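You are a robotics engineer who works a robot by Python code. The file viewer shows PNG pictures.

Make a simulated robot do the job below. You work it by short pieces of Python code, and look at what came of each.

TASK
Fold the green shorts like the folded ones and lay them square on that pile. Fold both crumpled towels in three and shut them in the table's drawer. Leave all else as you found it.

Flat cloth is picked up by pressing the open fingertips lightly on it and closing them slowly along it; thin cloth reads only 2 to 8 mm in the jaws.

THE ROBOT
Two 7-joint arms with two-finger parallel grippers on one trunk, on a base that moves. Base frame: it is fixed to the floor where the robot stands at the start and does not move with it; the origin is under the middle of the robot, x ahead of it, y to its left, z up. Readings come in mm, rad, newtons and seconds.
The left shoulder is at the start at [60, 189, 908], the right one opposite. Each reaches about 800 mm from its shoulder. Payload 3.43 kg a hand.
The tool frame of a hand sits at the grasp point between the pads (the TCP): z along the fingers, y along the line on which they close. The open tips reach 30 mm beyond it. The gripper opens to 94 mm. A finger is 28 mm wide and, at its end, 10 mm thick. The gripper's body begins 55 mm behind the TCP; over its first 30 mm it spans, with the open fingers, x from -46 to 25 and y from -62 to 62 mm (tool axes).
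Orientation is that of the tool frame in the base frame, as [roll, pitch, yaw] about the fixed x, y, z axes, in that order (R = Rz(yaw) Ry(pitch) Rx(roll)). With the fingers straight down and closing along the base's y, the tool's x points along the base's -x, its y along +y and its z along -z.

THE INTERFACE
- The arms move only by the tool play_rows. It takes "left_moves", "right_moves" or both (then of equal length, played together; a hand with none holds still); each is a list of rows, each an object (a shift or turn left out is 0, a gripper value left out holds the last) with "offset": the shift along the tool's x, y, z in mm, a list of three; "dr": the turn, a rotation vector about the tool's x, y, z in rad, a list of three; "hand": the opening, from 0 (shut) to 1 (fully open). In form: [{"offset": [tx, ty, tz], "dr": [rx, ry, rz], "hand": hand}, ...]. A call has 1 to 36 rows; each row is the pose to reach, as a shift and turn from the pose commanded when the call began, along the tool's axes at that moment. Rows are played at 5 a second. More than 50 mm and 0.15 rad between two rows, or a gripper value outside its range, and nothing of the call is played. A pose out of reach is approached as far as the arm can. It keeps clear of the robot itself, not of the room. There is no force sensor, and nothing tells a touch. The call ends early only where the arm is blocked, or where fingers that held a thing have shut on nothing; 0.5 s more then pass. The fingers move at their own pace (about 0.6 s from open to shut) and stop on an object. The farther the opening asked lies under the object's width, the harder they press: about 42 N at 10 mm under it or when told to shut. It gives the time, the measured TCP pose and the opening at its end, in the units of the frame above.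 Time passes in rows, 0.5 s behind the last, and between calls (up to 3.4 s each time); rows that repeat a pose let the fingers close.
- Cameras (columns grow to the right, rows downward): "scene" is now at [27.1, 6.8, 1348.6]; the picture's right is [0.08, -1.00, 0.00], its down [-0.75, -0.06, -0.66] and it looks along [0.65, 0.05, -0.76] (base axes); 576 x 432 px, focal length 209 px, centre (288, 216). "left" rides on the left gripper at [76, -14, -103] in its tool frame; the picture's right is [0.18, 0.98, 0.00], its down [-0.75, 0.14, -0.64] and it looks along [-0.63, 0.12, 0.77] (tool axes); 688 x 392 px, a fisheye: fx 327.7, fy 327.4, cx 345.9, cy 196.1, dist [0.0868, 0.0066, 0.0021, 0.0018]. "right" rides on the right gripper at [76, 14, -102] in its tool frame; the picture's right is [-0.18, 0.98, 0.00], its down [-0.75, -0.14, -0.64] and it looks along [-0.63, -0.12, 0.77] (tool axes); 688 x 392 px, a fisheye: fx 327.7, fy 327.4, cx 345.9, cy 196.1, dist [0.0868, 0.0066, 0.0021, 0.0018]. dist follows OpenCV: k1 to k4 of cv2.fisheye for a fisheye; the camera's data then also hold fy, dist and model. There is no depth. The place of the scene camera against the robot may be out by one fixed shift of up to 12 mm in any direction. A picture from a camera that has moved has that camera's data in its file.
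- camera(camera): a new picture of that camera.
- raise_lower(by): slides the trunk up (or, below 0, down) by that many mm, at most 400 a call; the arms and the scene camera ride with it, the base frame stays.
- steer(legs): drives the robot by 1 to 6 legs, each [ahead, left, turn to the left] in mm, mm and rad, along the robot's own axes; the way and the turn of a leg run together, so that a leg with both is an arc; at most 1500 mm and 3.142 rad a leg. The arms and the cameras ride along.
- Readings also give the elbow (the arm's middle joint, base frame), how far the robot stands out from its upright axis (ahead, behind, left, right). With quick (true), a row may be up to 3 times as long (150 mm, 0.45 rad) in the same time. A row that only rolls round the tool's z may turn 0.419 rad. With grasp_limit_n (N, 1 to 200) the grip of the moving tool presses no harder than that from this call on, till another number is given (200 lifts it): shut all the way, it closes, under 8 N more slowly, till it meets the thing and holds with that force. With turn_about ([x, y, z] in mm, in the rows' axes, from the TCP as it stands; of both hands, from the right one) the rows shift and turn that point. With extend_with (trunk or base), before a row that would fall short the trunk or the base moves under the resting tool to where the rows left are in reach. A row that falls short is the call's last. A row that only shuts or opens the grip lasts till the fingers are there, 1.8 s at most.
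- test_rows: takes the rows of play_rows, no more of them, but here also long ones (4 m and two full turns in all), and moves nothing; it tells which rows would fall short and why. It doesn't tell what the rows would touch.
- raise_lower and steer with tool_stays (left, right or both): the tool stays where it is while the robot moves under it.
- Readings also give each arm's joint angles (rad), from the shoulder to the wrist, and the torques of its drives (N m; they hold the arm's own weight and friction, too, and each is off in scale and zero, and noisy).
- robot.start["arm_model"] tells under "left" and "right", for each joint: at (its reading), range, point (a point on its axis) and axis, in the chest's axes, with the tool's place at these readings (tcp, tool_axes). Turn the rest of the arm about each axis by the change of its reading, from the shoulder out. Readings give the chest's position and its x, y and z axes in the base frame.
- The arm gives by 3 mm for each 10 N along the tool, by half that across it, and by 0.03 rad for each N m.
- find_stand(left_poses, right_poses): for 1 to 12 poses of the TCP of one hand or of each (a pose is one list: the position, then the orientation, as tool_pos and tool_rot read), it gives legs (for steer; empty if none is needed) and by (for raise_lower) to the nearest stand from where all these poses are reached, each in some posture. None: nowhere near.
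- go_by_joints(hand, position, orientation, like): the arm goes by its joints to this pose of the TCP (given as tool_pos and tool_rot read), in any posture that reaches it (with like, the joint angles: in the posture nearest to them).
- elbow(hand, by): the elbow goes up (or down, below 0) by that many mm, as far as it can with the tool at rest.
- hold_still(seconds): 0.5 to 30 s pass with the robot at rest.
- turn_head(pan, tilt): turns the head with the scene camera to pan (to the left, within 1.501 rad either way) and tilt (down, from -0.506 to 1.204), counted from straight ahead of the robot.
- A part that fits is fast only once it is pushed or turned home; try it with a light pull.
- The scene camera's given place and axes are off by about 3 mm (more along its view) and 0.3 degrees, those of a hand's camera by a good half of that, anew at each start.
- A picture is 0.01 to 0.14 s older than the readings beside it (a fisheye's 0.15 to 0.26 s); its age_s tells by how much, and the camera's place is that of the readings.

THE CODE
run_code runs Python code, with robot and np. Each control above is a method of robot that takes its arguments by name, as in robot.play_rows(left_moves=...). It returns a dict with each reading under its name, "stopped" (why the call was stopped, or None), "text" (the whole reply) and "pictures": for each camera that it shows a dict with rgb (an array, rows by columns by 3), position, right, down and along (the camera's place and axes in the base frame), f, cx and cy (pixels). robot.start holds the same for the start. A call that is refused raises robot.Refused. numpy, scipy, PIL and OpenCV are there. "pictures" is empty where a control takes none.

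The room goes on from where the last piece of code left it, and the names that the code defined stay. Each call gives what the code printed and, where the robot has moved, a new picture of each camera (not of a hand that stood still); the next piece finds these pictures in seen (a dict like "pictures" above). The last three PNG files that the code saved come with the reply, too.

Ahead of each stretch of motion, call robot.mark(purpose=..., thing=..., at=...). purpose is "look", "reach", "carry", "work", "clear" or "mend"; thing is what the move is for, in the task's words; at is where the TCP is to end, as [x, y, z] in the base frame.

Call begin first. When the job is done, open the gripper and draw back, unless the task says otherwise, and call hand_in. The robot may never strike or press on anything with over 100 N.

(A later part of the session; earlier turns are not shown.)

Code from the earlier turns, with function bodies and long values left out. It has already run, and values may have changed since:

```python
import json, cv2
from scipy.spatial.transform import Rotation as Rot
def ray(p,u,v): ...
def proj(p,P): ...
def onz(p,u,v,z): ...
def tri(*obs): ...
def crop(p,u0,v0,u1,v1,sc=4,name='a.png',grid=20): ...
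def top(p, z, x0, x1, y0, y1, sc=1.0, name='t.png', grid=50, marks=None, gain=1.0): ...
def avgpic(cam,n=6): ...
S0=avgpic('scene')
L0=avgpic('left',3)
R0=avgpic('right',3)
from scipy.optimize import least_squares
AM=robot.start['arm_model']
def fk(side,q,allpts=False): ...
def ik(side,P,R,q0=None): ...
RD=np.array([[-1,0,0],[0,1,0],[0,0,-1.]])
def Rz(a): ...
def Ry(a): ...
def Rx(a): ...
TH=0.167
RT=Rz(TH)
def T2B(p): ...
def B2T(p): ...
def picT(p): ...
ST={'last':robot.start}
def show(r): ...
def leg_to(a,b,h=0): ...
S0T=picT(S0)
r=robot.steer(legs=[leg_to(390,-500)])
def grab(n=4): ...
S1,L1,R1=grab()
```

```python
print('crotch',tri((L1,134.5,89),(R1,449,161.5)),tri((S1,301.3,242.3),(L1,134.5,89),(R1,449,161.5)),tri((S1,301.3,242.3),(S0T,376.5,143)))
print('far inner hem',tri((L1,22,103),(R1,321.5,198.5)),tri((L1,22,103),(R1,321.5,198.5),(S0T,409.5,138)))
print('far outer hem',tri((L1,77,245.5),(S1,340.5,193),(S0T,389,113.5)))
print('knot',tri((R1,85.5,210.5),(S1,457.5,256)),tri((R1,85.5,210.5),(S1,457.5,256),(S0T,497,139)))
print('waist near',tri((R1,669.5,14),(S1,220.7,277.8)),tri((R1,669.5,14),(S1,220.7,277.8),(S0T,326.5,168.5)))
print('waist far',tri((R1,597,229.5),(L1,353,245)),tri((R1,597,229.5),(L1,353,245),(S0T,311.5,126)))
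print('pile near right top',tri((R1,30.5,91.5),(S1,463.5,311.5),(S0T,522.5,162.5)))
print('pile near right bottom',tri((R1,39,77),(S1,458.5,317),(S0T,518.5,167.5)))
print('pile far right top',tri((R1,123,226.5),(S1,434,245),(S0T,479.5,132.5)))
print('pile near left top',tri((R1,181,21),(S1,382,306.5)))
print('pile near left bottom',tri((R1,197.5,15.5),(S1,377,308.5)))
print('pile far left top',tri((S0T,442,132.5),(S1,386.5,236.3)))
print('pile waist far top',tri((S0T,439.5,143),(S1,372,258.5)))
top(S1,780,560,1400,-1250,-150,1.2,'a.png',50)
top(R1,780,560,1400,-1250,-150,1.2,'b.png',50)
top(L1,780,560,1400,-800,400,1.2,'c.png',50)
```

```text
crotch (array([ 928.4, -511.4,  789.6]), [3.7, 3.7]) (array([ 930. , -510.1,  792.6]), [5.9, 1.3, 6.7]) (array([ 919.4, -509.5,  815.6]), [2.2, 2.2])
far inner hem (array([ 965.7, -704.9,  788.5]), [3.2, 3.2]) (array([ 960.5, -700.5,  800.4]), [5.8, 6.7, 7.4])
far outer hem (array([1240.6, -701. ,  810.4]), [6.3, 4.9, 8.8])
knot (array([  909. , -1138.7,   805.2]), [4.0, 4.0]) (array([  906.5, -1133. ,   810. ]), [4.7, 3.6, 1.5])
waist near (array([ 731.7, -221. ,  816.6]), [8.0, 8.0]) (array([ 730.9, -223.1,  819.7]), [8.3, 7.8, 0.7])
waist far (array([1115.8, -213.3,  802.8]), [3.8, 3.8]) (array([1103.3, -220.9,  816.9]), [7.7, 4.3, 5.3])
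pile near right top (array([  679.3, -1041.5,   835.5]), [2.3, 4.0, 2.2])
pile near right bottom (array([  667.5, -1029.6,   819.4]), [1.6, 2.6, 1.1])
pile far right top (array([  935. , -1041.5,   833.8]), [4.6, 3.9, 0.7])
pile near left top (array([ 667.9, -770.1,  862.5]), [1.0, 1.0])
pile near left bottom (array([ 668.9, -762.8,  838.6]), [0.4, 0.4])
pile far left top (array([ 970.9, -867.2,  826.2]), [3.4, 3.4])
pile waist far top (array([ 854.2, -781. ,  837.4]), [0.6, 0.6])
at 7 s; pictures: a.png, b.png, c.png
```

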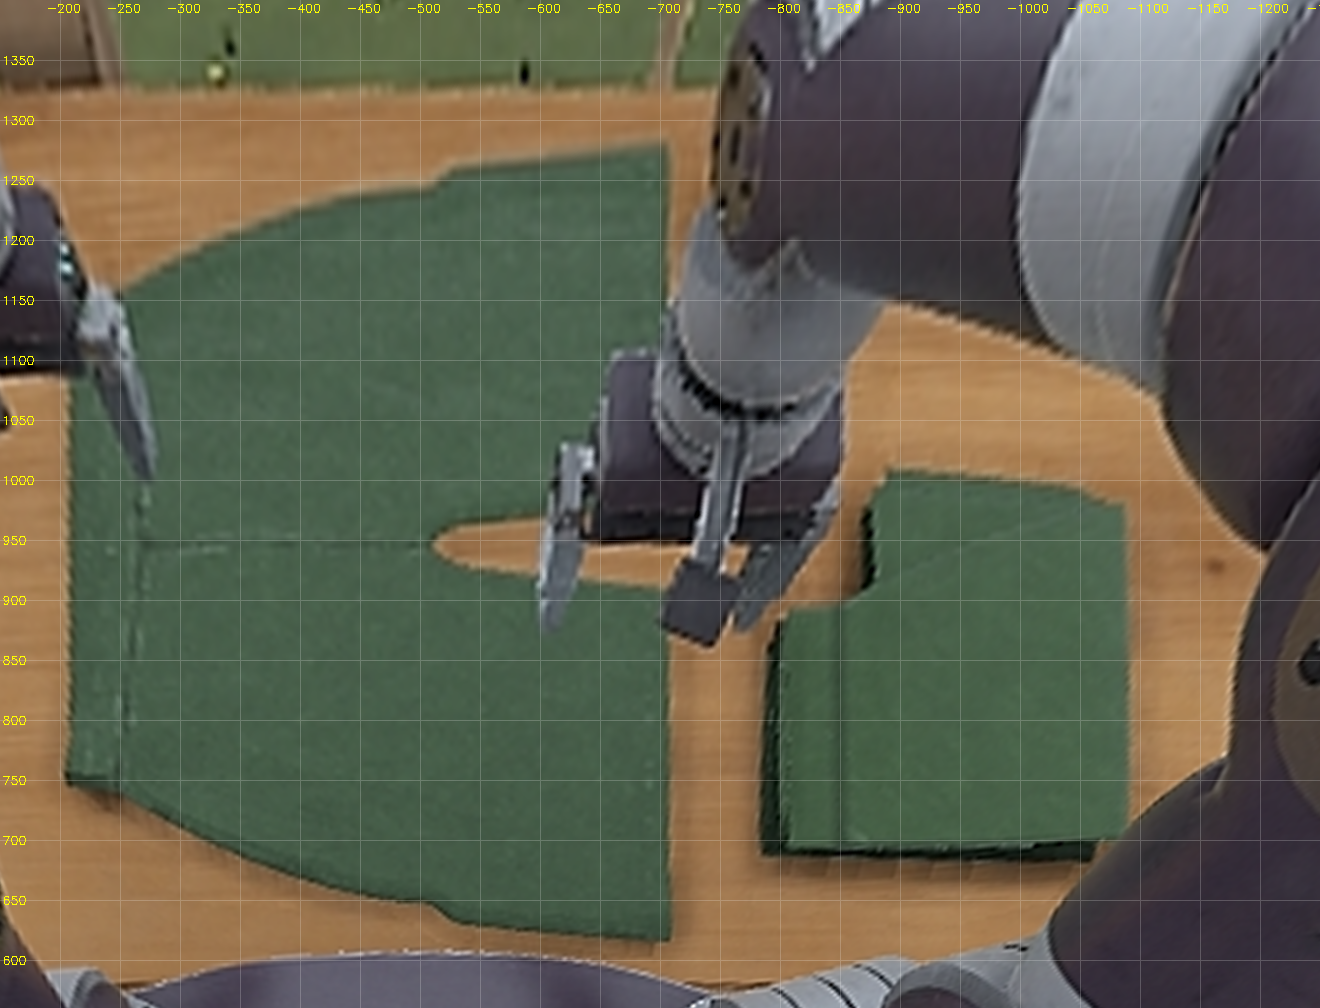

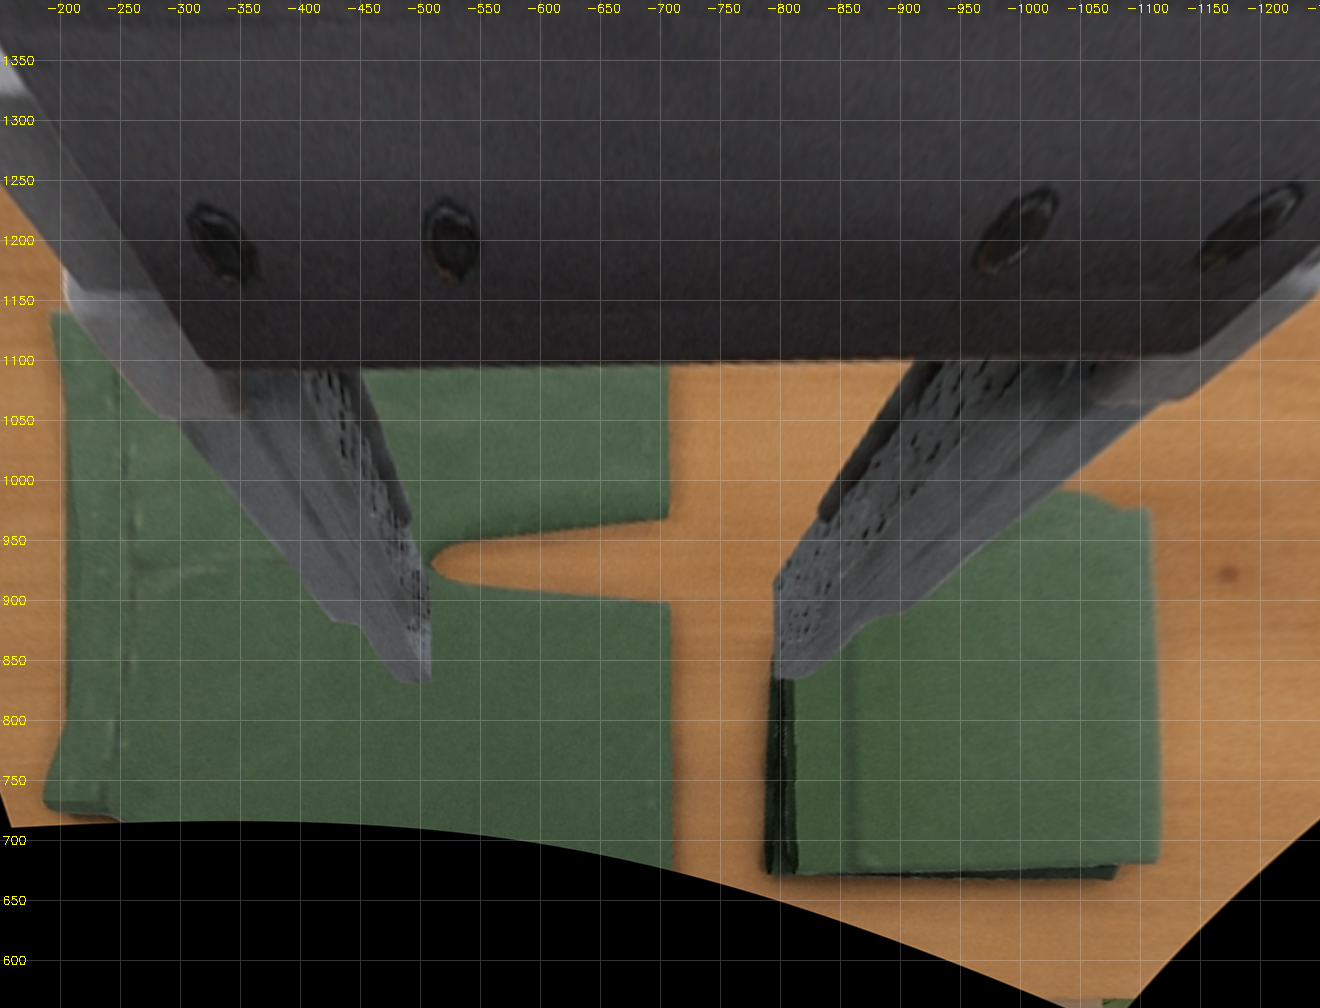

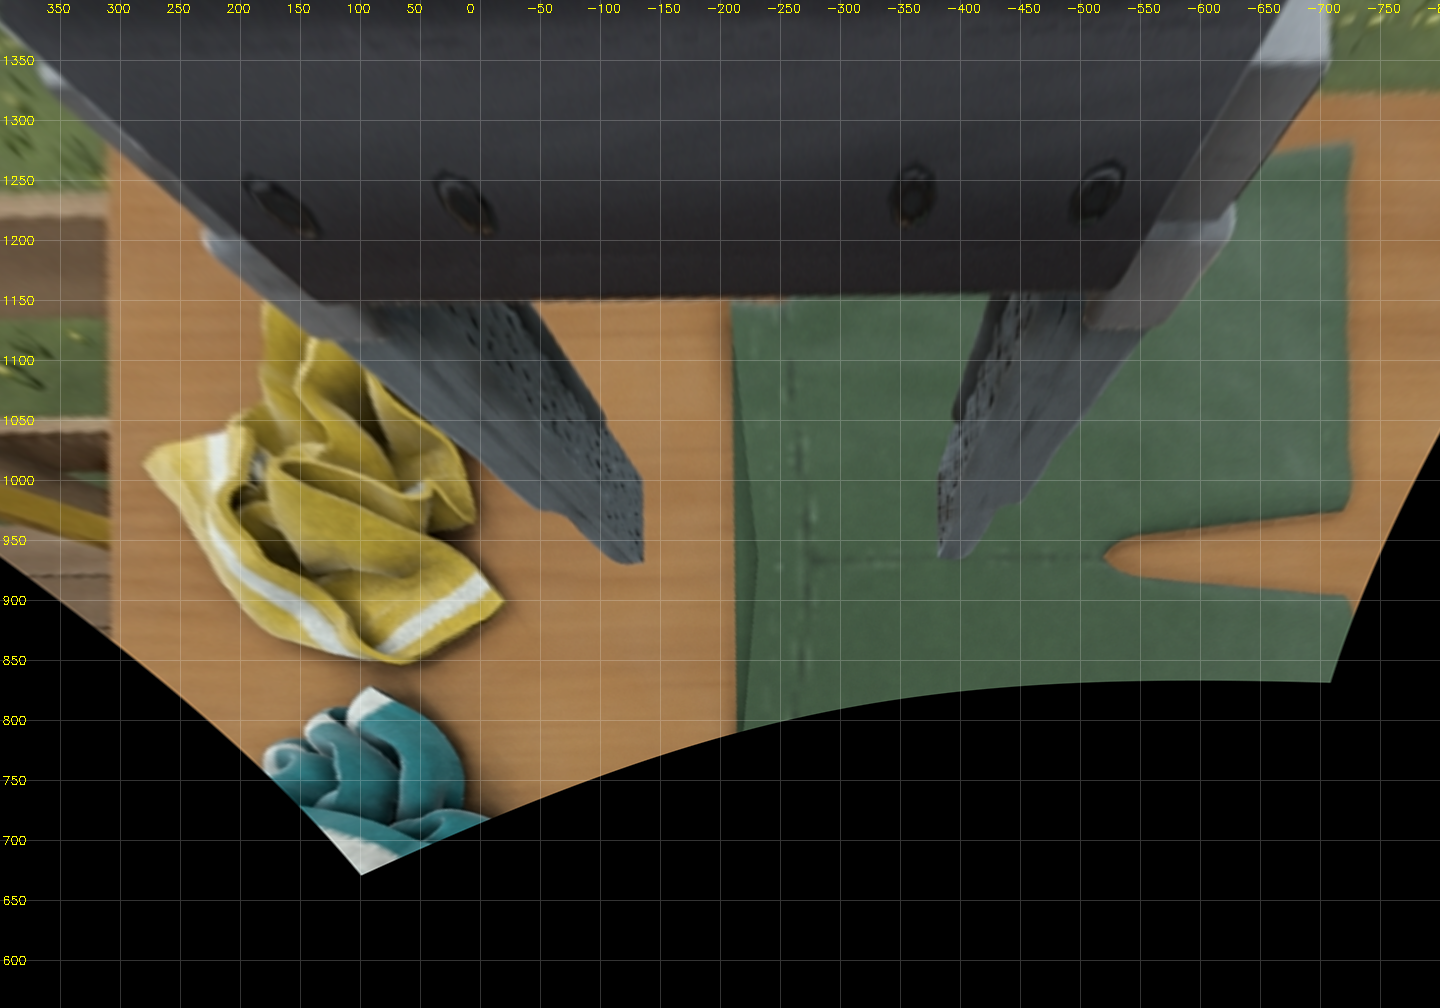

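```python
R1=picT(avgpic('right',8)); S1=picT(avgpic('scene',12))
def bright(p,g=0.6):
    q=dict(p); q['rgb']=(255*(p['rgb']/255.)**g).astype(np.uint8); return q
crop(bright(R1),20,0,260,240,5,'a.png',20)
crop(bright(S1),360,225,475,325,11,'b.png',10)
crop(bright(S0),425,120,535,185,12,'c.png',10)
```

```text
at 7 s; pictures: a.png, b.png, c.png
```

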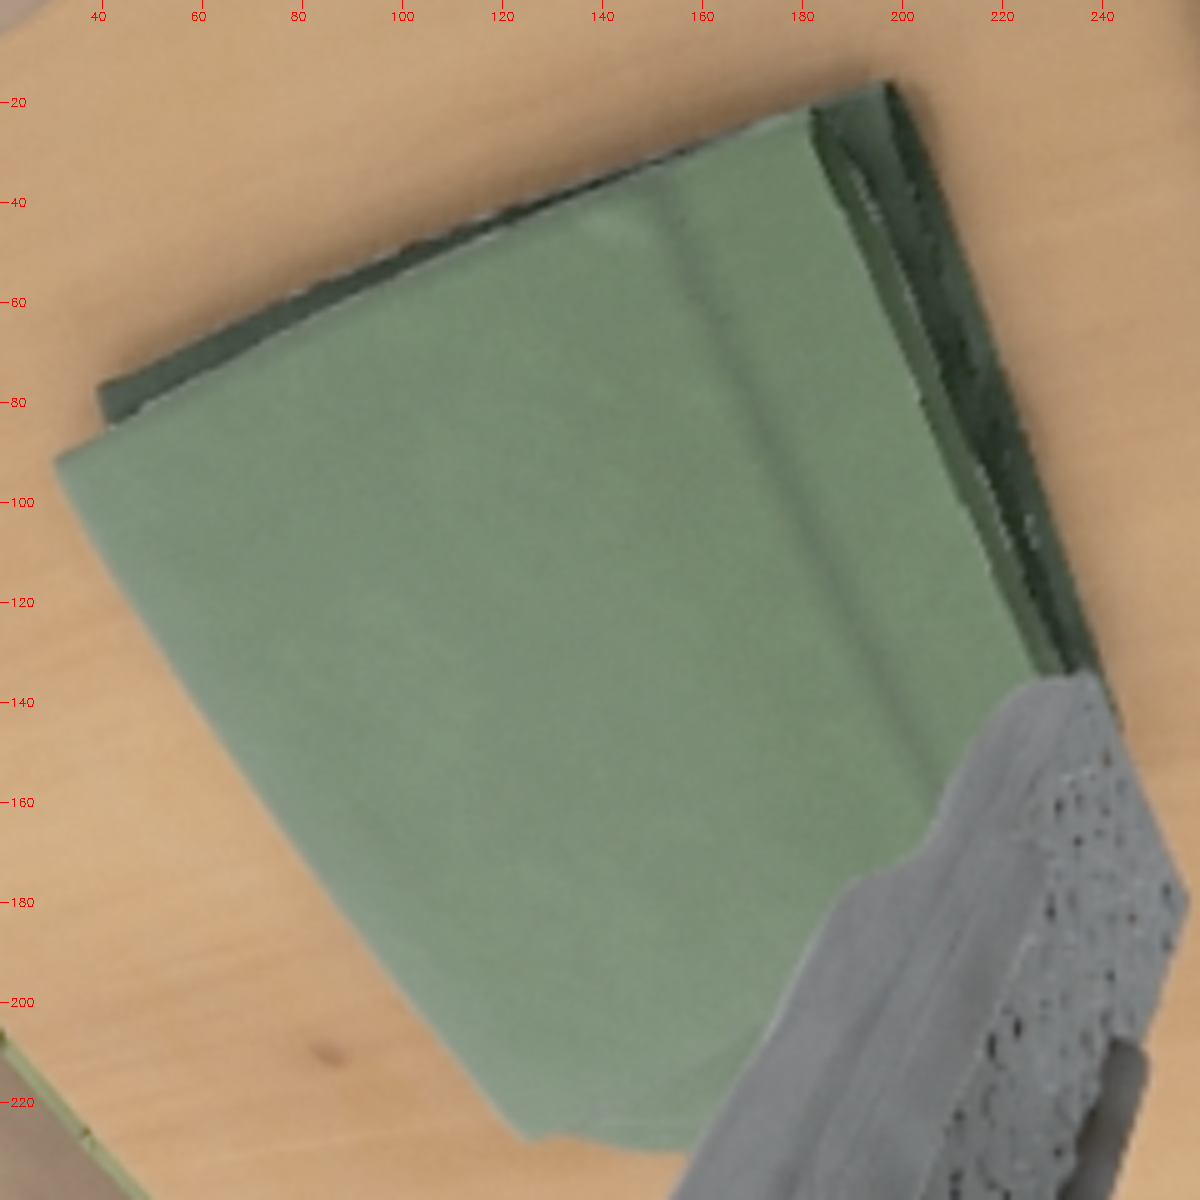

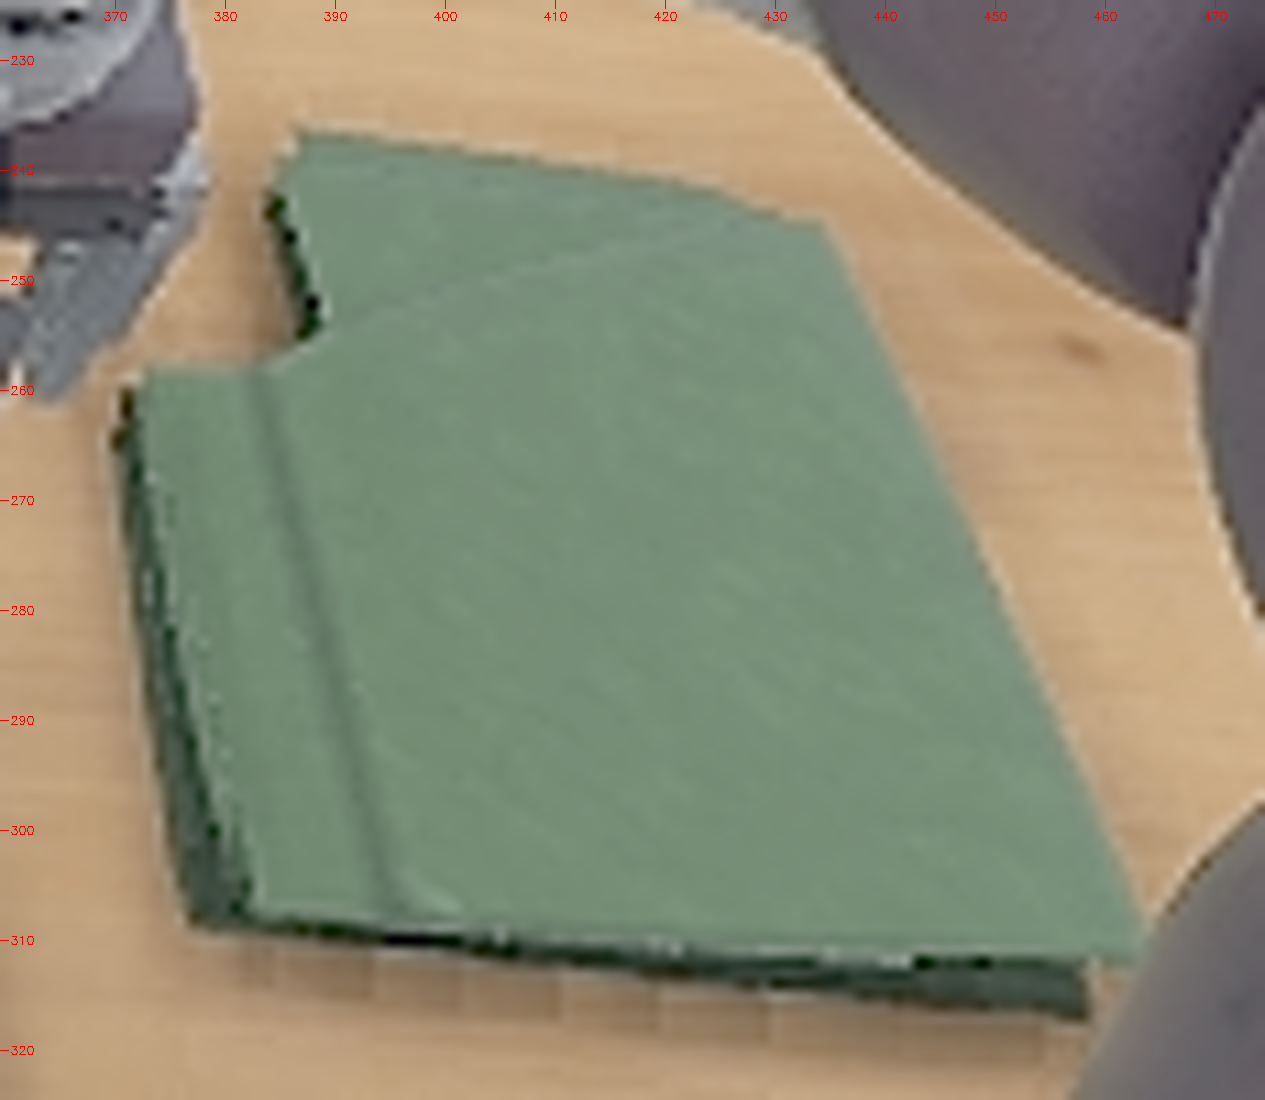

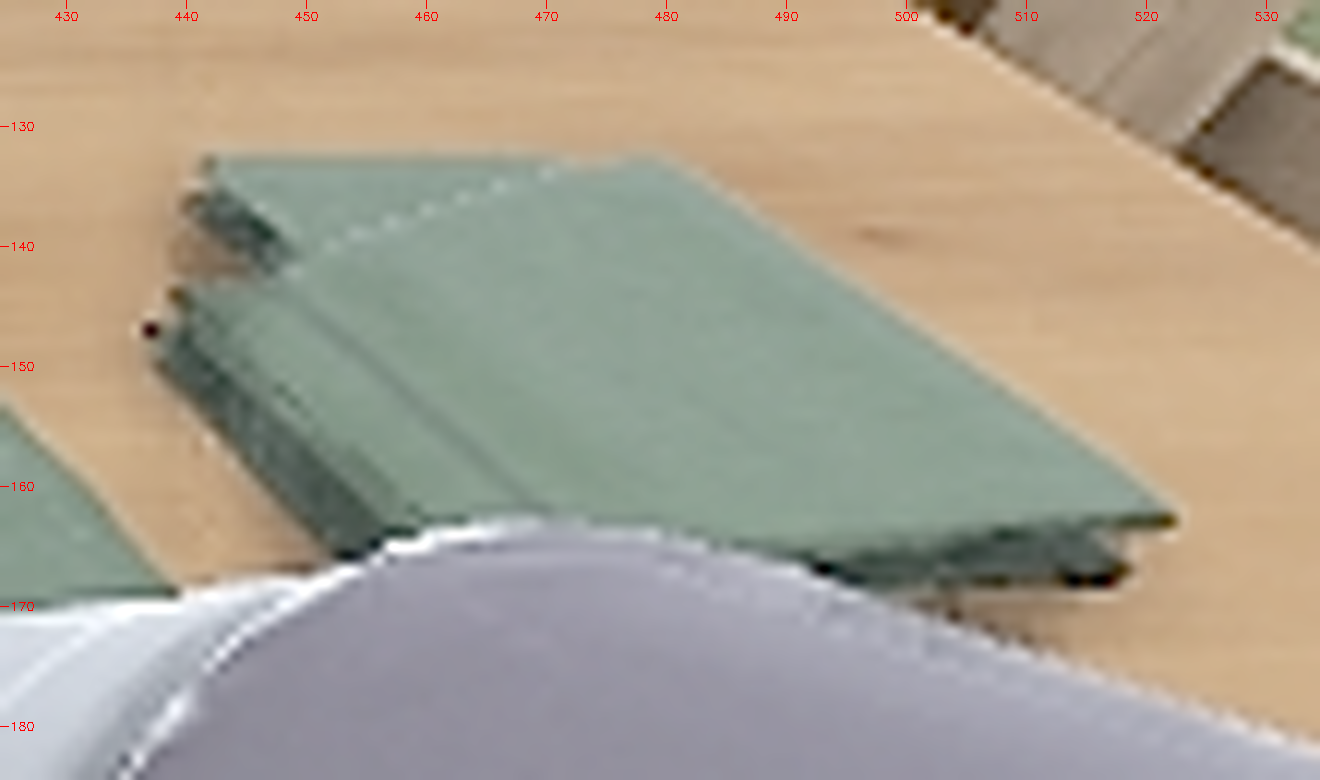

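```python
from scipy.interpolate import PchipInterpolator
from scipy.spatial.transform import Slerp
def ori(yaw=0,tilt=0,roll=0):
    # T frame; tilt>0: fingers point ahead; roll>0: fingers point left
    return Ry(-tilt)@Rx(roll)@Rz(yaw)@RD
CMD={}; HAND={'left':1.0,'right':1.0}
def meas(s,r=None):
    r=r or ST['last']
    return B2T(r[s+'_tool_pos']), RT.T@Rot.from_euler('xyz',r[s+'_tool_rot']).as_matrix()
def sync(*ss):
    for s in ss or('left','right'): CMD[s]=meas(s)
def build(L=None,R=None,v=42.,w=0.135,ns=None):
    K={s:k for s,k in(('left',L),('right',R)) if k}
    nk=len(next(iter(K.values())))
    F={}
    for s,k in K.items():
        P,Q=CMD[s]; h=HAND[s]; f=[(P,Q,h)]
        for e in k:
            e=list(e)+[None]*(3-len(e))
            P=P if e[0] is None else np.array(e[0],float); Q=Q if e[1] is None else e[1]; h=h if e[2] is None else e[2]
            f.append((P,Q,h))
        F[s]=f
    n=[]
    for i in range(nk):
        m=1
        for f in F.values():
            m=max(m,np.linalg.norm(f[i+1][0]-f[i][0])/v,Rot.from_matrix(f[i][1].T@f[i+1][1]).magnitude()/w)
        m=int(np.ceil(m-1e-6))
        if ns and ns[i]: m=max(m,ns[i])
        n.append(m)
    for it in range(30):
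        t=np.r_[0,np.cumsum(n)]; tt=np.arange(0,t[-1]+1); out={}; bad=None
        for s,f in F.items():
            P=PchipInterpolator(t,np.array([e[0] for e in f]))(tt)
            Q=Slerp(t,Rot.from_matrix(np.array([e[1] for e in f])))(tt).as_matrix()
            H=np.interp(tt,t,[e[2] for e in f])
            d=np.linalg.norm(np.diff(P,axis=0),axis=1)
            if d.max()>49.5: bad=int(np.searchsorted(t,d.argmax(),side='right')-1)
            out[s]=[(P[i],Q[i],H[i]) for i in range(1,len(tt))]
        if bad is None: break
        n[bad]+=1
    return out
def torows(base,seq):
    P0,Q0=base
    return [dict(offset=(Q0.T@(P-P0)).round(2).tolist(),dr=Rot.from_matrix(Q0.T@Q).as_rotvec().round(4).tolist(),hand=float(round(np.clip(h,0,1),4))) for P,Q,h in seq]
def test(out):
    n=len(next(iter(out.values()))); idx=np.unique(np.linspace(0,n-1,min(n,36)).round().astype(int))
    r=robot.test_rows(**{s+'_moves':torows(CMD[s],[q[i] for i in idx]) for s,q in out.items()})
    print('rows',n,r['text'][:900]); return r
def play(out,**kw):
    n=len(next(iter(out.values()))); k=int(np.ceil(n/36)); cuts=np.linspace(0,n,k+1).round().astype(int)
    for i,j in zip(cuts[:-1],cuts[1:]):
        r=robot.play_rows(**{s+'_moves':torows(CMD[s],q[i:j]) for s,q in out.items()},**kw)
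        ST['last']=r
        for s,q in out.items(): CMD[s]=q[j-1][:2]; HAND[s]=q[j-1][2]
        if r['stopped']:
            print('STOPPED',r['text'][:600]); sync(*out.keys()); break
    for s in out:
        P,Q=meas(s); print(s,'at',P.round(1),'err',(P-CMD[s][0]).round(1),'rerr',Rot.from_matrix(Q@CMD[s][1].T).as_rotvec().round(3),'gap',r[s+'_finger_gap'],'tq',r[s+'_joint torques'],'q',r[s+'_joint angles'])
    print('t',r['time_s'],'rows',n,'chest',r['chest position'][2]); 
    return r
def mark(p,t,at): robot.mark(purpose=p,thing=t,at=[float(x) for x in T2B(at).round()])
sync()
for z in(795,805):
  print(z,[onz(S1,*uv,z).round() for uv in[(220.7,279),(232,282),(357.3,329),(340.5,193),(301.3,242.3)]],onz(R1,669.5,14,z).round(),onz(R1,640,4,z).round())
o=build(L=[([752,-240,900],ori(-np.pi/2),0.5)],R=[([635,-678,900],ori(np.pi/2),0.5)]); test(o)
o=build(L=[([752,-240,900],ori(-np.pi/2),0.5),([752,-240,825],),([700,-240,1000],),([660,-240,1150],),([860,-240,830],)],R=[([635,-678,900],ori(np.pi/2),0.5),([635,-678,825],),([660,-678,1100],),([660,-678,1250],),([990,-678,830],)]); test(o)
```

```text
795 [array([ 744., -211.,  795.]), array([ 736., -257.,  795.]), array([ 614., -703.,  795.]), array([1263., -702.,  795.]), array([ 935., -508.,  795.])] [ 729. -204.  795.] [ 718. -258.  795.]
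805 [array([ 740., -215.,  805.]), array([ 732., -260.,  805.]), array([ 611., -701.,  805.]), array([1252., -700.,  805.]), array([ 929., -508.,  805.])] [ 727. -215.  805.] [ 716. -267.  805.]
rows 12 every row is in reach
rows 55 left hand would fall short: row 17, 18, 19, 20, 21, 22, 23, 24, 25, 26, 27 (row 17: joint 6 at its end (1 is at the shoulder); short by 44.0 mm and 0.0 rad; another posture of the arm reaches the last pose; with extend_with the robot looks for a place from which the rows are in reach)
right hand would fall short: row 15, 16, 17, 18, 19, 20, 21, 22, 23, 24, 25, 26, 27, 28, 29, 30, 31, 32 (row 15: joint 6 at its end (1 is at the shoulder); short by 43.0 mm and 0.0 rad; another posture of the arm reaches the last pose; with extend_with the robot looks for a place from which the rows are in reach)
at 7 s; pictures: scene
```

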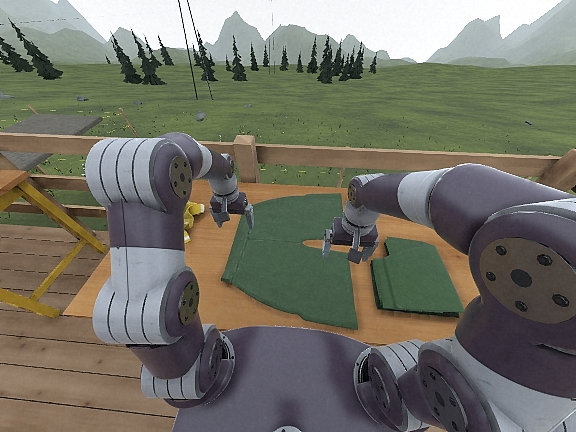

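```python
# planar model
m=AM['left']; 
def planar():
    q=np.array(m['at']); q[0]=0;q[4]=0;q[6]=0
    G=[]
    rg=np.array(m['range'])
    q2=np.arange(rg[1,0]+.03,rg[1,1],.03);q3=np.arange(rg[2,0]+.03,rg[2,1],.03);q4=np.arange(rg[3,0]+.03,rg[3,1]-.02,.03)
    P,R,pts=fk('left',q,True); c=lambda p: p[0]-1j*p[2]
    l1=c(pts[2]-pts[1]);l2=c(pts[3]-pts[2]);l3=c(pts[5]-pts[3]);l4=c(P-pts[5])
    A,B,C=np.meshgrid(q2-q[1],q3-q[2],q4-q[3],indexing='ij')
    W=(l1*np.exp(1j*A)+l2*np.exp(1j*(A+B))+l3*np.exp(1j*(A+B+C))).ravel(); S=(A+B+C).ravel()
    return W,S,l4,q[5]
W,S,l4,q6=planar()
from collections import defaultdict
maps={}
for tilt in np.arange(-0.6,1.61,0.1):
    j6=q6+(-tilt)-S; ok=(j6<0.94)&(j6>-1.98)
    P=W[ok]+l4*np.exp(-1j*tilt)
    maps[round(tilt,1)]=set(zip(np.round(P.real/10).astype(int),np.round(-P.imag/10).astype(int)))
print('   z\\r',*['%9d'%d for d in range(150,751,50)])
for z in range(200,-551,-50):
    row=[]
    for d in range(150,751,50):
        t=[k for k,s_ in maps.items() if (d//10,z//10) in s_]
        row.append('%4.1f:%4.1f'%(min(t),max(t)) if t else '    -    ')
    print('%6d'%z,*row)
```

```text
z\r       150       200       250       300       350       400       450       500       550       600       650       700       750
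   200     -         -         -      0.7: 0.8  0.7: 1.3  0.7: 1.6  0.7: 1.6  0.7: 1.6  0.8: 1.6  0.9: 1.6  0.9: 1.6  1.1: 1.6  1.4: 1.6
   150     -         -         -      0.6: 0.8  0.6: 1.1  0.6: 1.6  0.6: 1.6  0.6: 1.6  0.7: 1.6  0.7: 1.6  0.8: 1.6  1.0: 1.6  1.3: 1.6
   100     -         -      0.5: 0.5  0.4: 0.7  0.4: 1.0  0.4: 1.6  0.5: 1.6  0.5: 1.6  0.6: 1.6  0.6: 1.6  0.7: 1.6  0.9: 1.6  1.1: 1.6
    50     -         -      0.3: 0.4  0.3: 0.7  0.3: 1.6  0.3: 1.6  0.3: 1.6  0.4: 1.6  0.5: 1.6  0.6: 1.6  0.6: 1.6  0.8: 1.6  1.0: 1.6
     0     -      0.1: 0.1  0.1: 0.3  0.1: 0.6  0.1: 1.6  0.2: 1.6  0.2: 1.6  0.3: 1.6  0.4: 1.6  0.5: 1.6  0.6: 1.6  0.7: 1.6  1.0: 1.6
   -50     -     -0.1: 0.1 -0.1: 1.6 -0.0: 1.6 -0.0: 1.6  0.1: 1.6  0.1: 1.6  0.2: 1.6  0.3: 1.6  0.4: 1.6  0.5: 1.6  0.6: 1.6  0.9: 1.6
  -100 -0.4:-0.1 -0.3: 1.4 -0.3: 1.5 -0.2: 1.6 -0.1: 1.6 -0.0: 1.6 -0.0: 1.6  0.1: 1.6  0.2: 1.6  0.3: 1.6  0.4: 1.6  0.6: 1.6  0.9: 1.6
  -150 -0.6: 1.2 -0.6: 1.3 -0.4: 1.4 -0.3: 1.6 -0.2: 1.6 -0.1: 1.6 -0.0: 1.6 -0.0: 1.6  0.1: 1.6  0.3: 1.6  0.4: 1.6  0.6: 1.6  0.9: 1.6
  -200 -0.6: 1.0 -0.6: 1.2 -0.6: 1.3 -0.4: 1.5 -0.3: 1.6 -0.2: 1.6 -0.1: 1.6 -0.0: 1.6  0.1: 1.6  0.2: 1.6  0.4: 1.6  0.6: 1.6  0.9: 1.6
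  -250 -0.6: 0.9 -0.6: 1.1 -0.6: 1.3 -0.5: 1.5 -0.4: 1.6 -0.3: 1.6 -0.2: 1.6 -0.1: 1.6 -0.0: 1.6  0.2: 1.6  0.3: 1.6  0.6: 1.6  1.0: 1.5
  -300 -0.6: 0.9 -0.6: 1.1 -0.6: 1.3 -0.6: 1.5 -0.5: 1.6 -0.3: 1.6 -0.2: 1.6 -0.1: 1.6 -0.0: 1.6  0.2: 1.6  0.3: 1.6  0.6: 1.6     -    
  -350 -0.6: 0.9 -0.6: 1.1 -0.6: 1.3 -0.6: 1.5 -0.5: 1.6 -0.4: 1.6 -0.3: 1.6 -0.1: 1.6 -0.0: 1.6  0.2: 1.6  0.4: 1.6  0.7: 1.5     -    
  -400 -0.6: 1.0 -0.6: 1.2 -0.6: 1.5 -0.6: 1.6 -0.5: 1.6 -0.4: 1.6 -0.3: 1.6 -0.1: 1.6 -0.0: 1.6  0.2: 1.6  0.5: 1.5     -         -    
  -450 -0.6: 1.2 -0.6: 1.5 -0.6: 1.6 -0.6: 1.6 -0.5: 1.6 -0.4: 1.6 -0.2: 1.6 -0.1: 1.6  0.1: 1.6  0.3: 1.5  0.7: 1.2     -         -    
  -500 -0.6: 1.5 -0.6: 1.6 -0.6: 1.6 -0.6: 1.6 -0.5: 1.6 -0.3: 1.6 -0.2: 1.6 -0.0: 1.6  0.2: 1.5  0.5: 1.2     -         -         -    
  -550 -0.6: 1.6 -0.6: 1.6 -0.6: 1.6 -0.6: 1.6 -0.4: 1.6 -0.3: 1.6 -0.1: 1.5  0.1: 1.4  0.4: 1.2     -         -         -         -
at 7 s; pictures: none, as the robot has not moved
```

```python
mark('reach','green shorts',[748,-238,825])
o=build(L=[([745,-238,890],ori(-np.pi/2),0.55)],R=[([622,-678,890],ori(np.pi/2),0.55)])
r=play(o)
S2,L2,R2=grab()
crop(L2,0,0,688,392,2,'b.png')
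crop(R2,0,0,688,392,2,'c.png')
```

```text
left at [ 743.6 -237.2  890.6] err [-1.4  0.8  0.6] rerr [-0.004 -0.004 -0.003] gap 52.1 tq [-0.94, -9.96, -7.52, -1.49, 0.13, 0.04, 0.11] q [0.25, 0.286, 0.496, 2.07, 0.016, 0.286, -1.843]
right at [ 620.9 -677.4  890.3] err [-1.1  0.6  0.3] rerr [-0.002  0.002  0.001] gap 52.1 tq [-0.25, -4.33, -5.72, -1.08, -0.15, 0.11, -0.02] q [-0.058, -0.037, 0.714, 2.45, -0.056, 0.014, -1.45]
t 10.1 rows 12 chest 1104.8
at 10 s; pictures: scene, right, left, b.png, c.png
```

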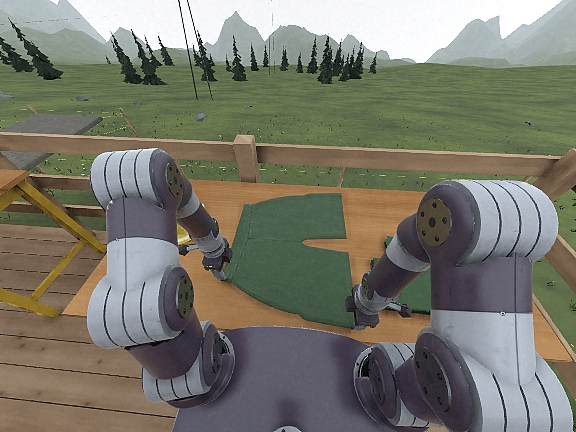

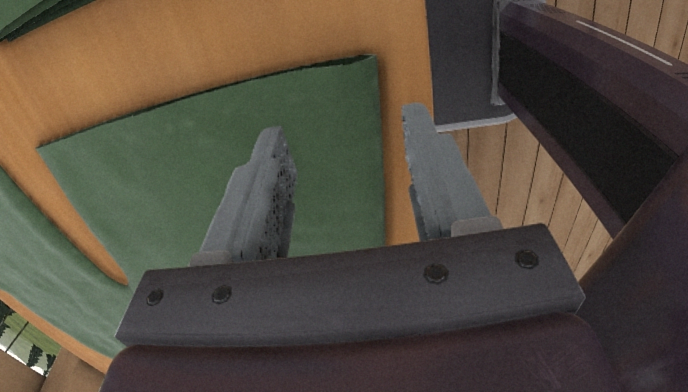

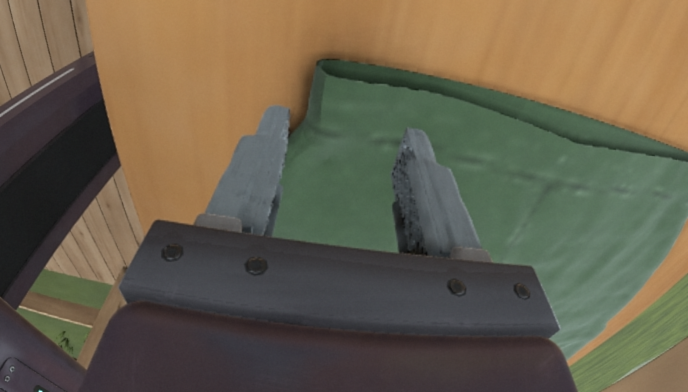

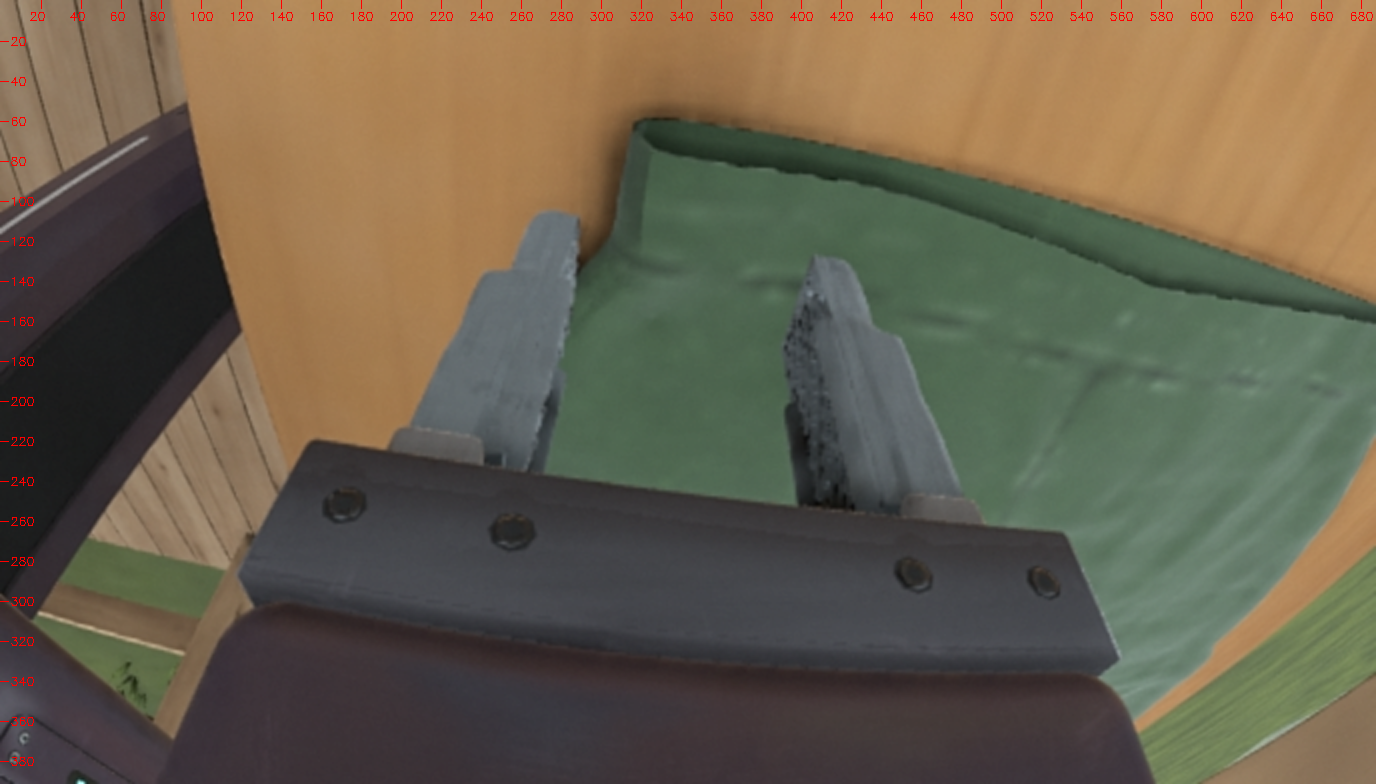

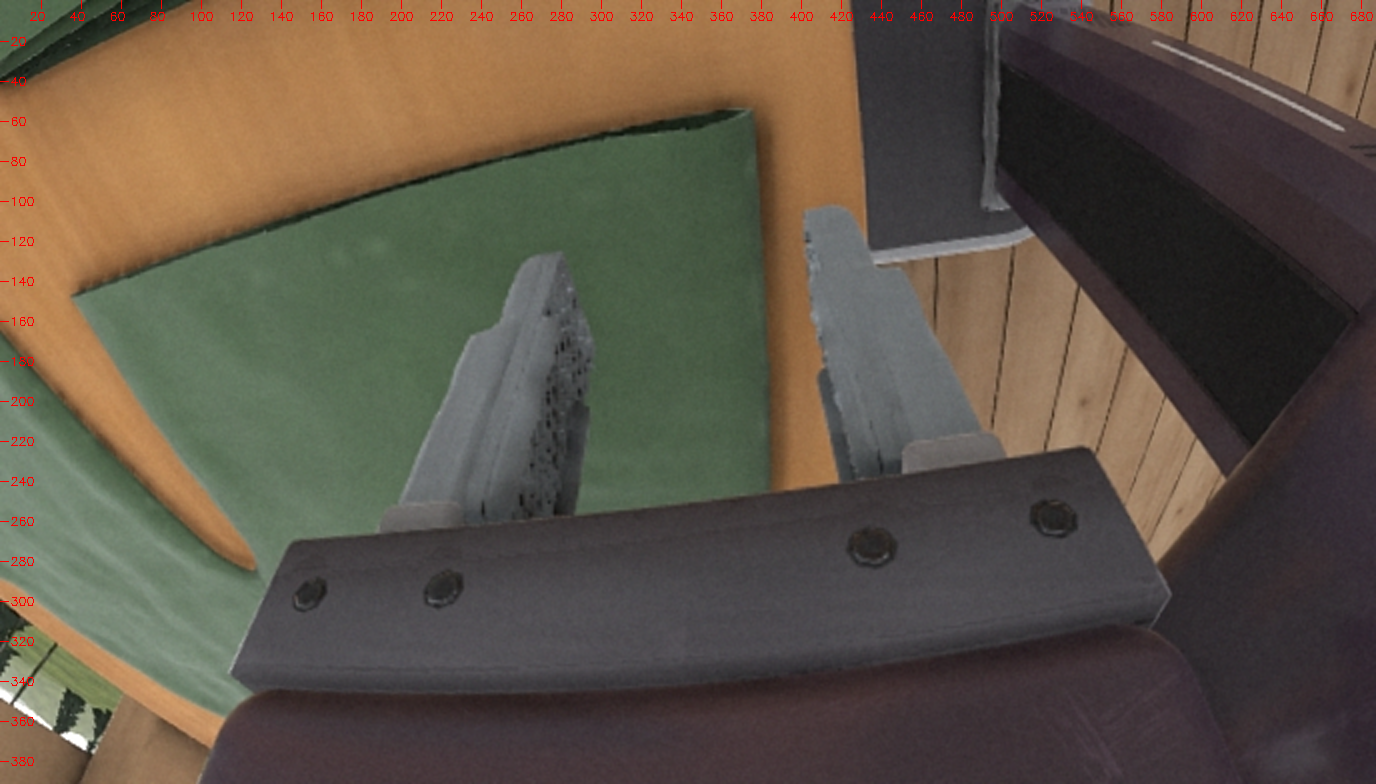

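```python
print('inner hem',tri((R1,310,161),(R2,36,147)))
print('crotch',tri((R1,449,161.5),(R2,127,284.5)))
print('notch',tri((L1,370,122),(L2,575,142)))
print('seam',tri((L1,337,116),(L2,550,185)))
print('waist corner',tri((R1,669.5,14),(L2,326,74)),tri((S2,220.7,277.8),(L2,326,74)))
print('hem corner',tri((S1,357.3,329),(R2,376,54)))
# table edge seen from several views
for z in(785,790,795,800,805):
    print(z,onz(L2,94,55,z).round(),onz(L2,143,222,z).round(),onz(R2,426,10,z).round(),onz(R2,435,125,z).round(),onz(S2,100,317,z).round(),onz(S0T,300,199.5,z).round(),onz(picT(L0),0,246,z).round(),onz(picT(R0),60,357,z).round(),onz(picT(R0),650,264,z).round())
top(L2,797,640,1000,-400,-100,3,'a.png',20,marks=[(745,-238)])
top(R2,797,560,920,-850,-550,3,'b.png',20,marks=[(622,-678)])
```

```text
inner hem (array([ 879.6, -698.7,  806.1]), [1.6, 1.6])
crotch (array([ 910.7, -514.1,  805.4]), [1.9, 1.9])
notch (array([ 925.3, -236.7,  797. ]), [1.2, 1.2])
seam (array([ 920.7, -274.8,  804.8]), [2.2, 2.2])
waist corner (array([ 727.2, -223.3,  812.9]), [2.3, 2.3]) (array([ 731.8, -220.6,  825.9]), [2.8, 2.8])
hem corner (array([ 604.1, -699.6,  816.1]), [4.7, 4.7])
785 [ 562. -237.  785.] [ 570. -402.  785.] [ 565. -716.  785.] [ 564. -635.  785.] [581. 162. 785.] [594. -96. 785.] [ 584. -183.  785.] [ 597. -958.  785.] [592. 102. 785.]
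790 [ 566. -235.  790.] [ 574. -397.  790.] [ 566. -717.  790.] [ 565. -638.  790.] [580. 157. 790.] [589. -95. 790.] [ 577. -171.  790.] [ 587. -936.  790.] [582.  95. 790.]
795 [ 570. -233.  795.] [ 578. -391.  795.] [ 567. -718.  795.] [ 566. -641.  795.] [579. 153. 795.] [584. -94. 795.] [ 571. -159.  795.] [ 577. -915.  795.] [572.  89. 795.]
800 [ 574. -231.  800.] [ 581. -385.  800.] [ 568. -719.  800.] [ 567. -644.  800.] [578. 149. 800.] [579. -93. 800.] [ 564. -148.  800.] [ 567. -893.  800.] [563.  82. 800.]
805 [ 578. -229.  805.] [ 585. -379.  805.] [ 569. -719.  805.] [ 568. -647.  805.] [577. 144. 805.] [574. -92. 805.] [ 557. -136.  805.] [ 557. -871.  805.] [553.  75. 805.]
at 10 s; pictures: a.png, b.png
```

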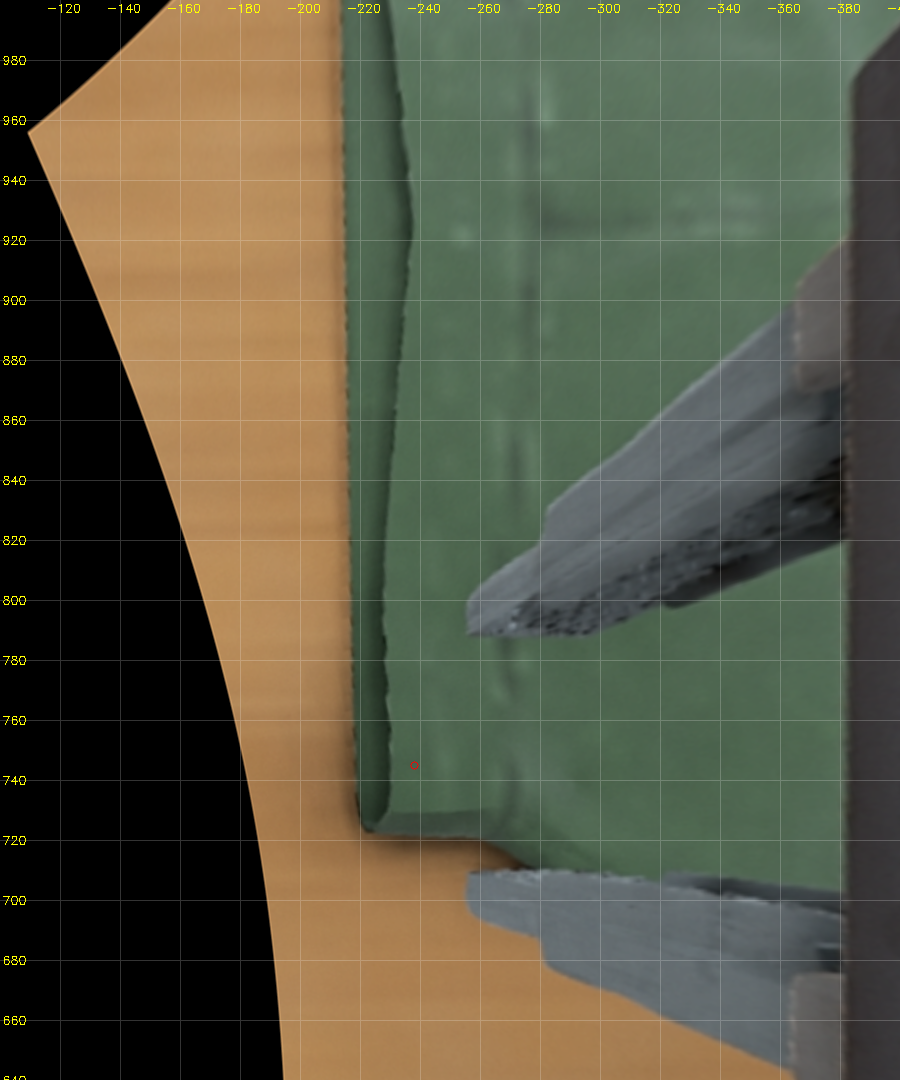

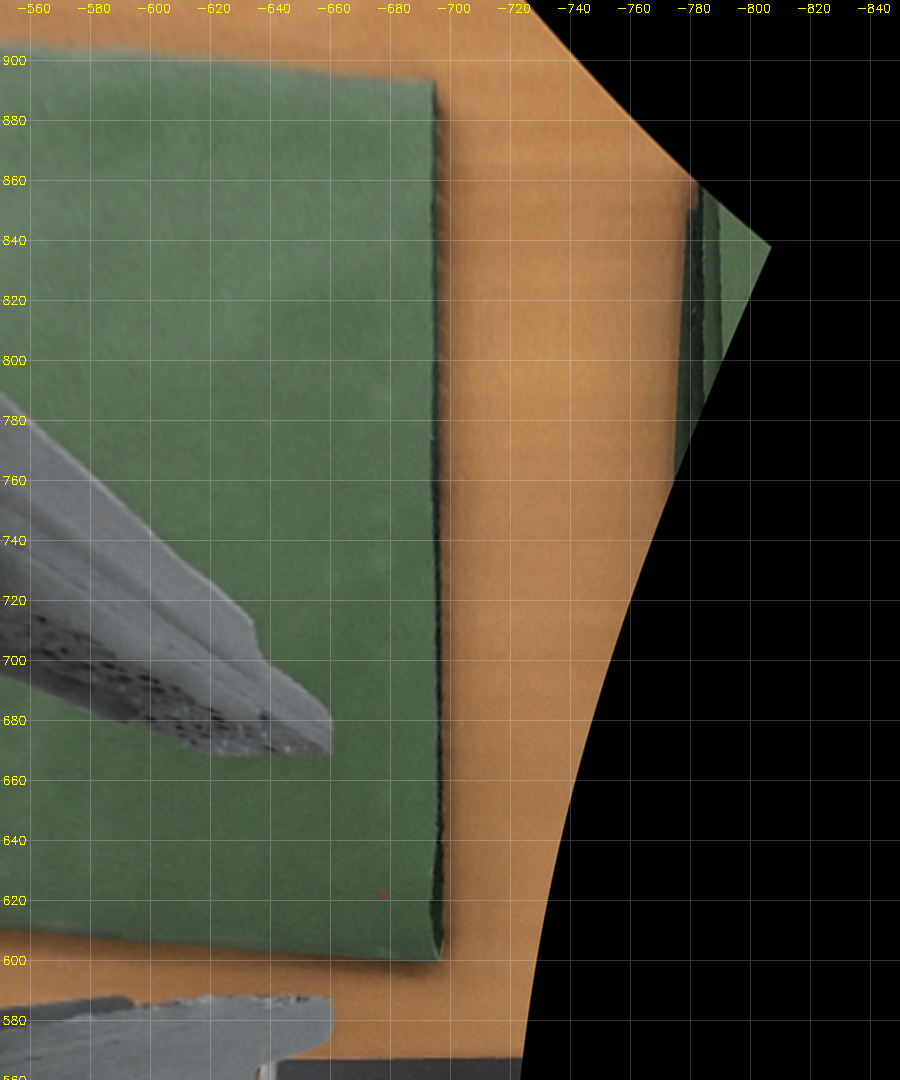

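```python
o=build(L=[([745,-245,842],),([745,-245,831],)],R=[([623,-677,842],),([623,-677,831],)],ns=[2,2])
r=play(o)
```

```text
left at [ 744.  -244.8  832.3] err [-1.   0.2  1.3] rerr [-0.004 -0.006 -0.003] gap 52.1 tq [-0.44, -9.83, -6.48, -0.18, 0.35, 0.13, 0.03] q [0.223, 0.44, 0.586, 1.99, 0.031, 0.122, -1.833]
right at [ 622.4 -676.4  832.9] err [-0.6  0.6  1.9] rerr [-0.    -0.004 -0.001] gap 51.8 tq [-0.61, -4.3, -4.41, -0.16, -0.09, 0.05, -0.11] q [-0.061, 0.143, 0.915, 2.279, -0.003, -0.201, -1.499]
t 11.1 rows 4 chest 1105.1
at 11 s; pictures: scene, right, left
```

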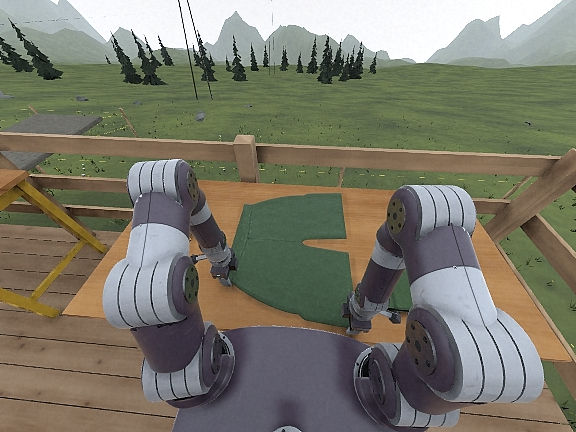

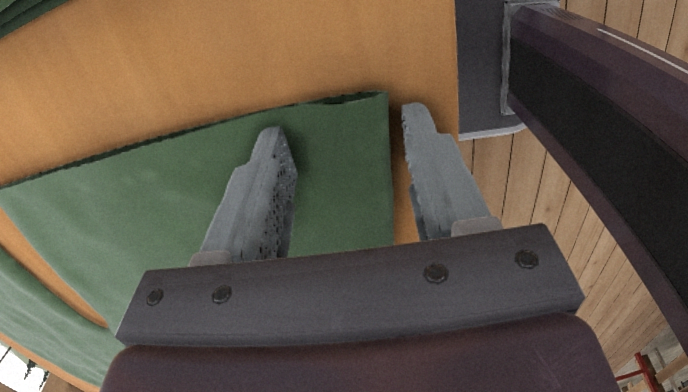

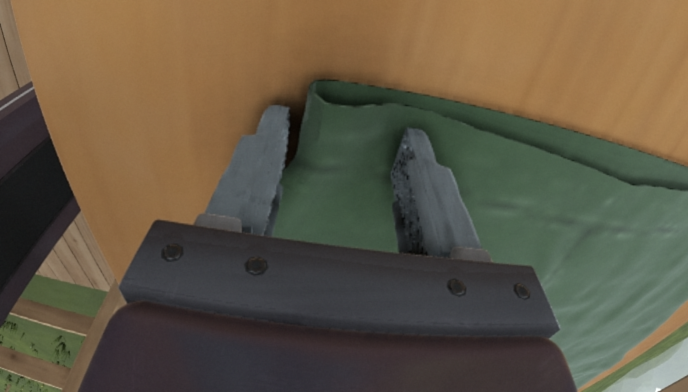

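```python
S3,L3,R3=grab()
def sweep(p,q,x0,x1,y0,y1,zs):
    res=[]
    for z in zs:
        A=[cv2.cvtColor(top(k,z,x0,x1,y0,y1,2,None,0),cv2.COLOR_RGB2GRAY).astype(np.float32) for k in(p,q)]
        A=[cv2.GaussianBlur(a,(0,0),2)-cv2.GaussianBlur(a,(0,0),12) for a in A]
        A=[a[20:-20,20:-20] for a in A]
        res.append(float(np.corrcoef(A[0].ravel(),A[1].ravel())[0,1]))
    print([(z,round(c,2)) for z,c in zip(zs,res)])
sweep(L2,L3,800,950,-205,-160,range(786,812,2))
sweep(L2,L3,600,700,-260,-180,range(786,812,2))
sweep(R2,R3,720,860,-755,-705,range(786,812,2))
sweep(L2,L3,860,960,-330,-250,range(786,816,2))
crop(L3,200,40,520,260,4,'a.png'); crop(R3,200,40,520,260,4,'b.png')
for s,p in(('left',L3),('right',R3)):
    P,Q=meas(s); print([proj(p,P+Q@np.array([x,y,30])).round() for x in(8,-8) for y in(-26,26)])
```

```text
[(786, 0.39), (788, 0.29), (790, 0.24), (792, 0.2), (794, 0.18), (796, 0.17), (798, 0.16), (800, 0.14), (802, 0.13), (804, 0.13), (806, 0.14), (808, 0.12), (810, 0.09)]
[(786, 0.79), (788, 0.78), (790, 0.77), (792, 0.76), (794, 0.74), (796, 0.72), (798, 0.7), (800, 0.68), (802, 0.65), (804, 0.62), (806, 0.59), (808, 0.56), (810, 0.52)]
[(786, -0.01), (788, -0.0), (790, -0.0), (792, 0.0), (794, 0.01), (796, 0.03), (798, 0.04), (800, 0.03), (802, 0.01), (804, 0.02), (806, 0.02), (808, 0.01), (810, -0.0)]
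[(786, 0.23), (788, 0.34), (790, 0.45), (792, 0.57), (794, 0.69), (796, 0.77), (798, 0.79), (800, 0.74), (802, 0.74), (804, 0.66), (806, 0.58), (808, 0.49), (810, 0.37), (812, 0.25), (814, 0.11)]
[array([292., 117.]), array([404., 136.]), array([289., 147.]), array([395., 164.])]
[array([287., 134.]), array([399., 115.]), array([296., 162.]), array([402., 145.])]
at 11 s; pictures: a.png, b.png
```

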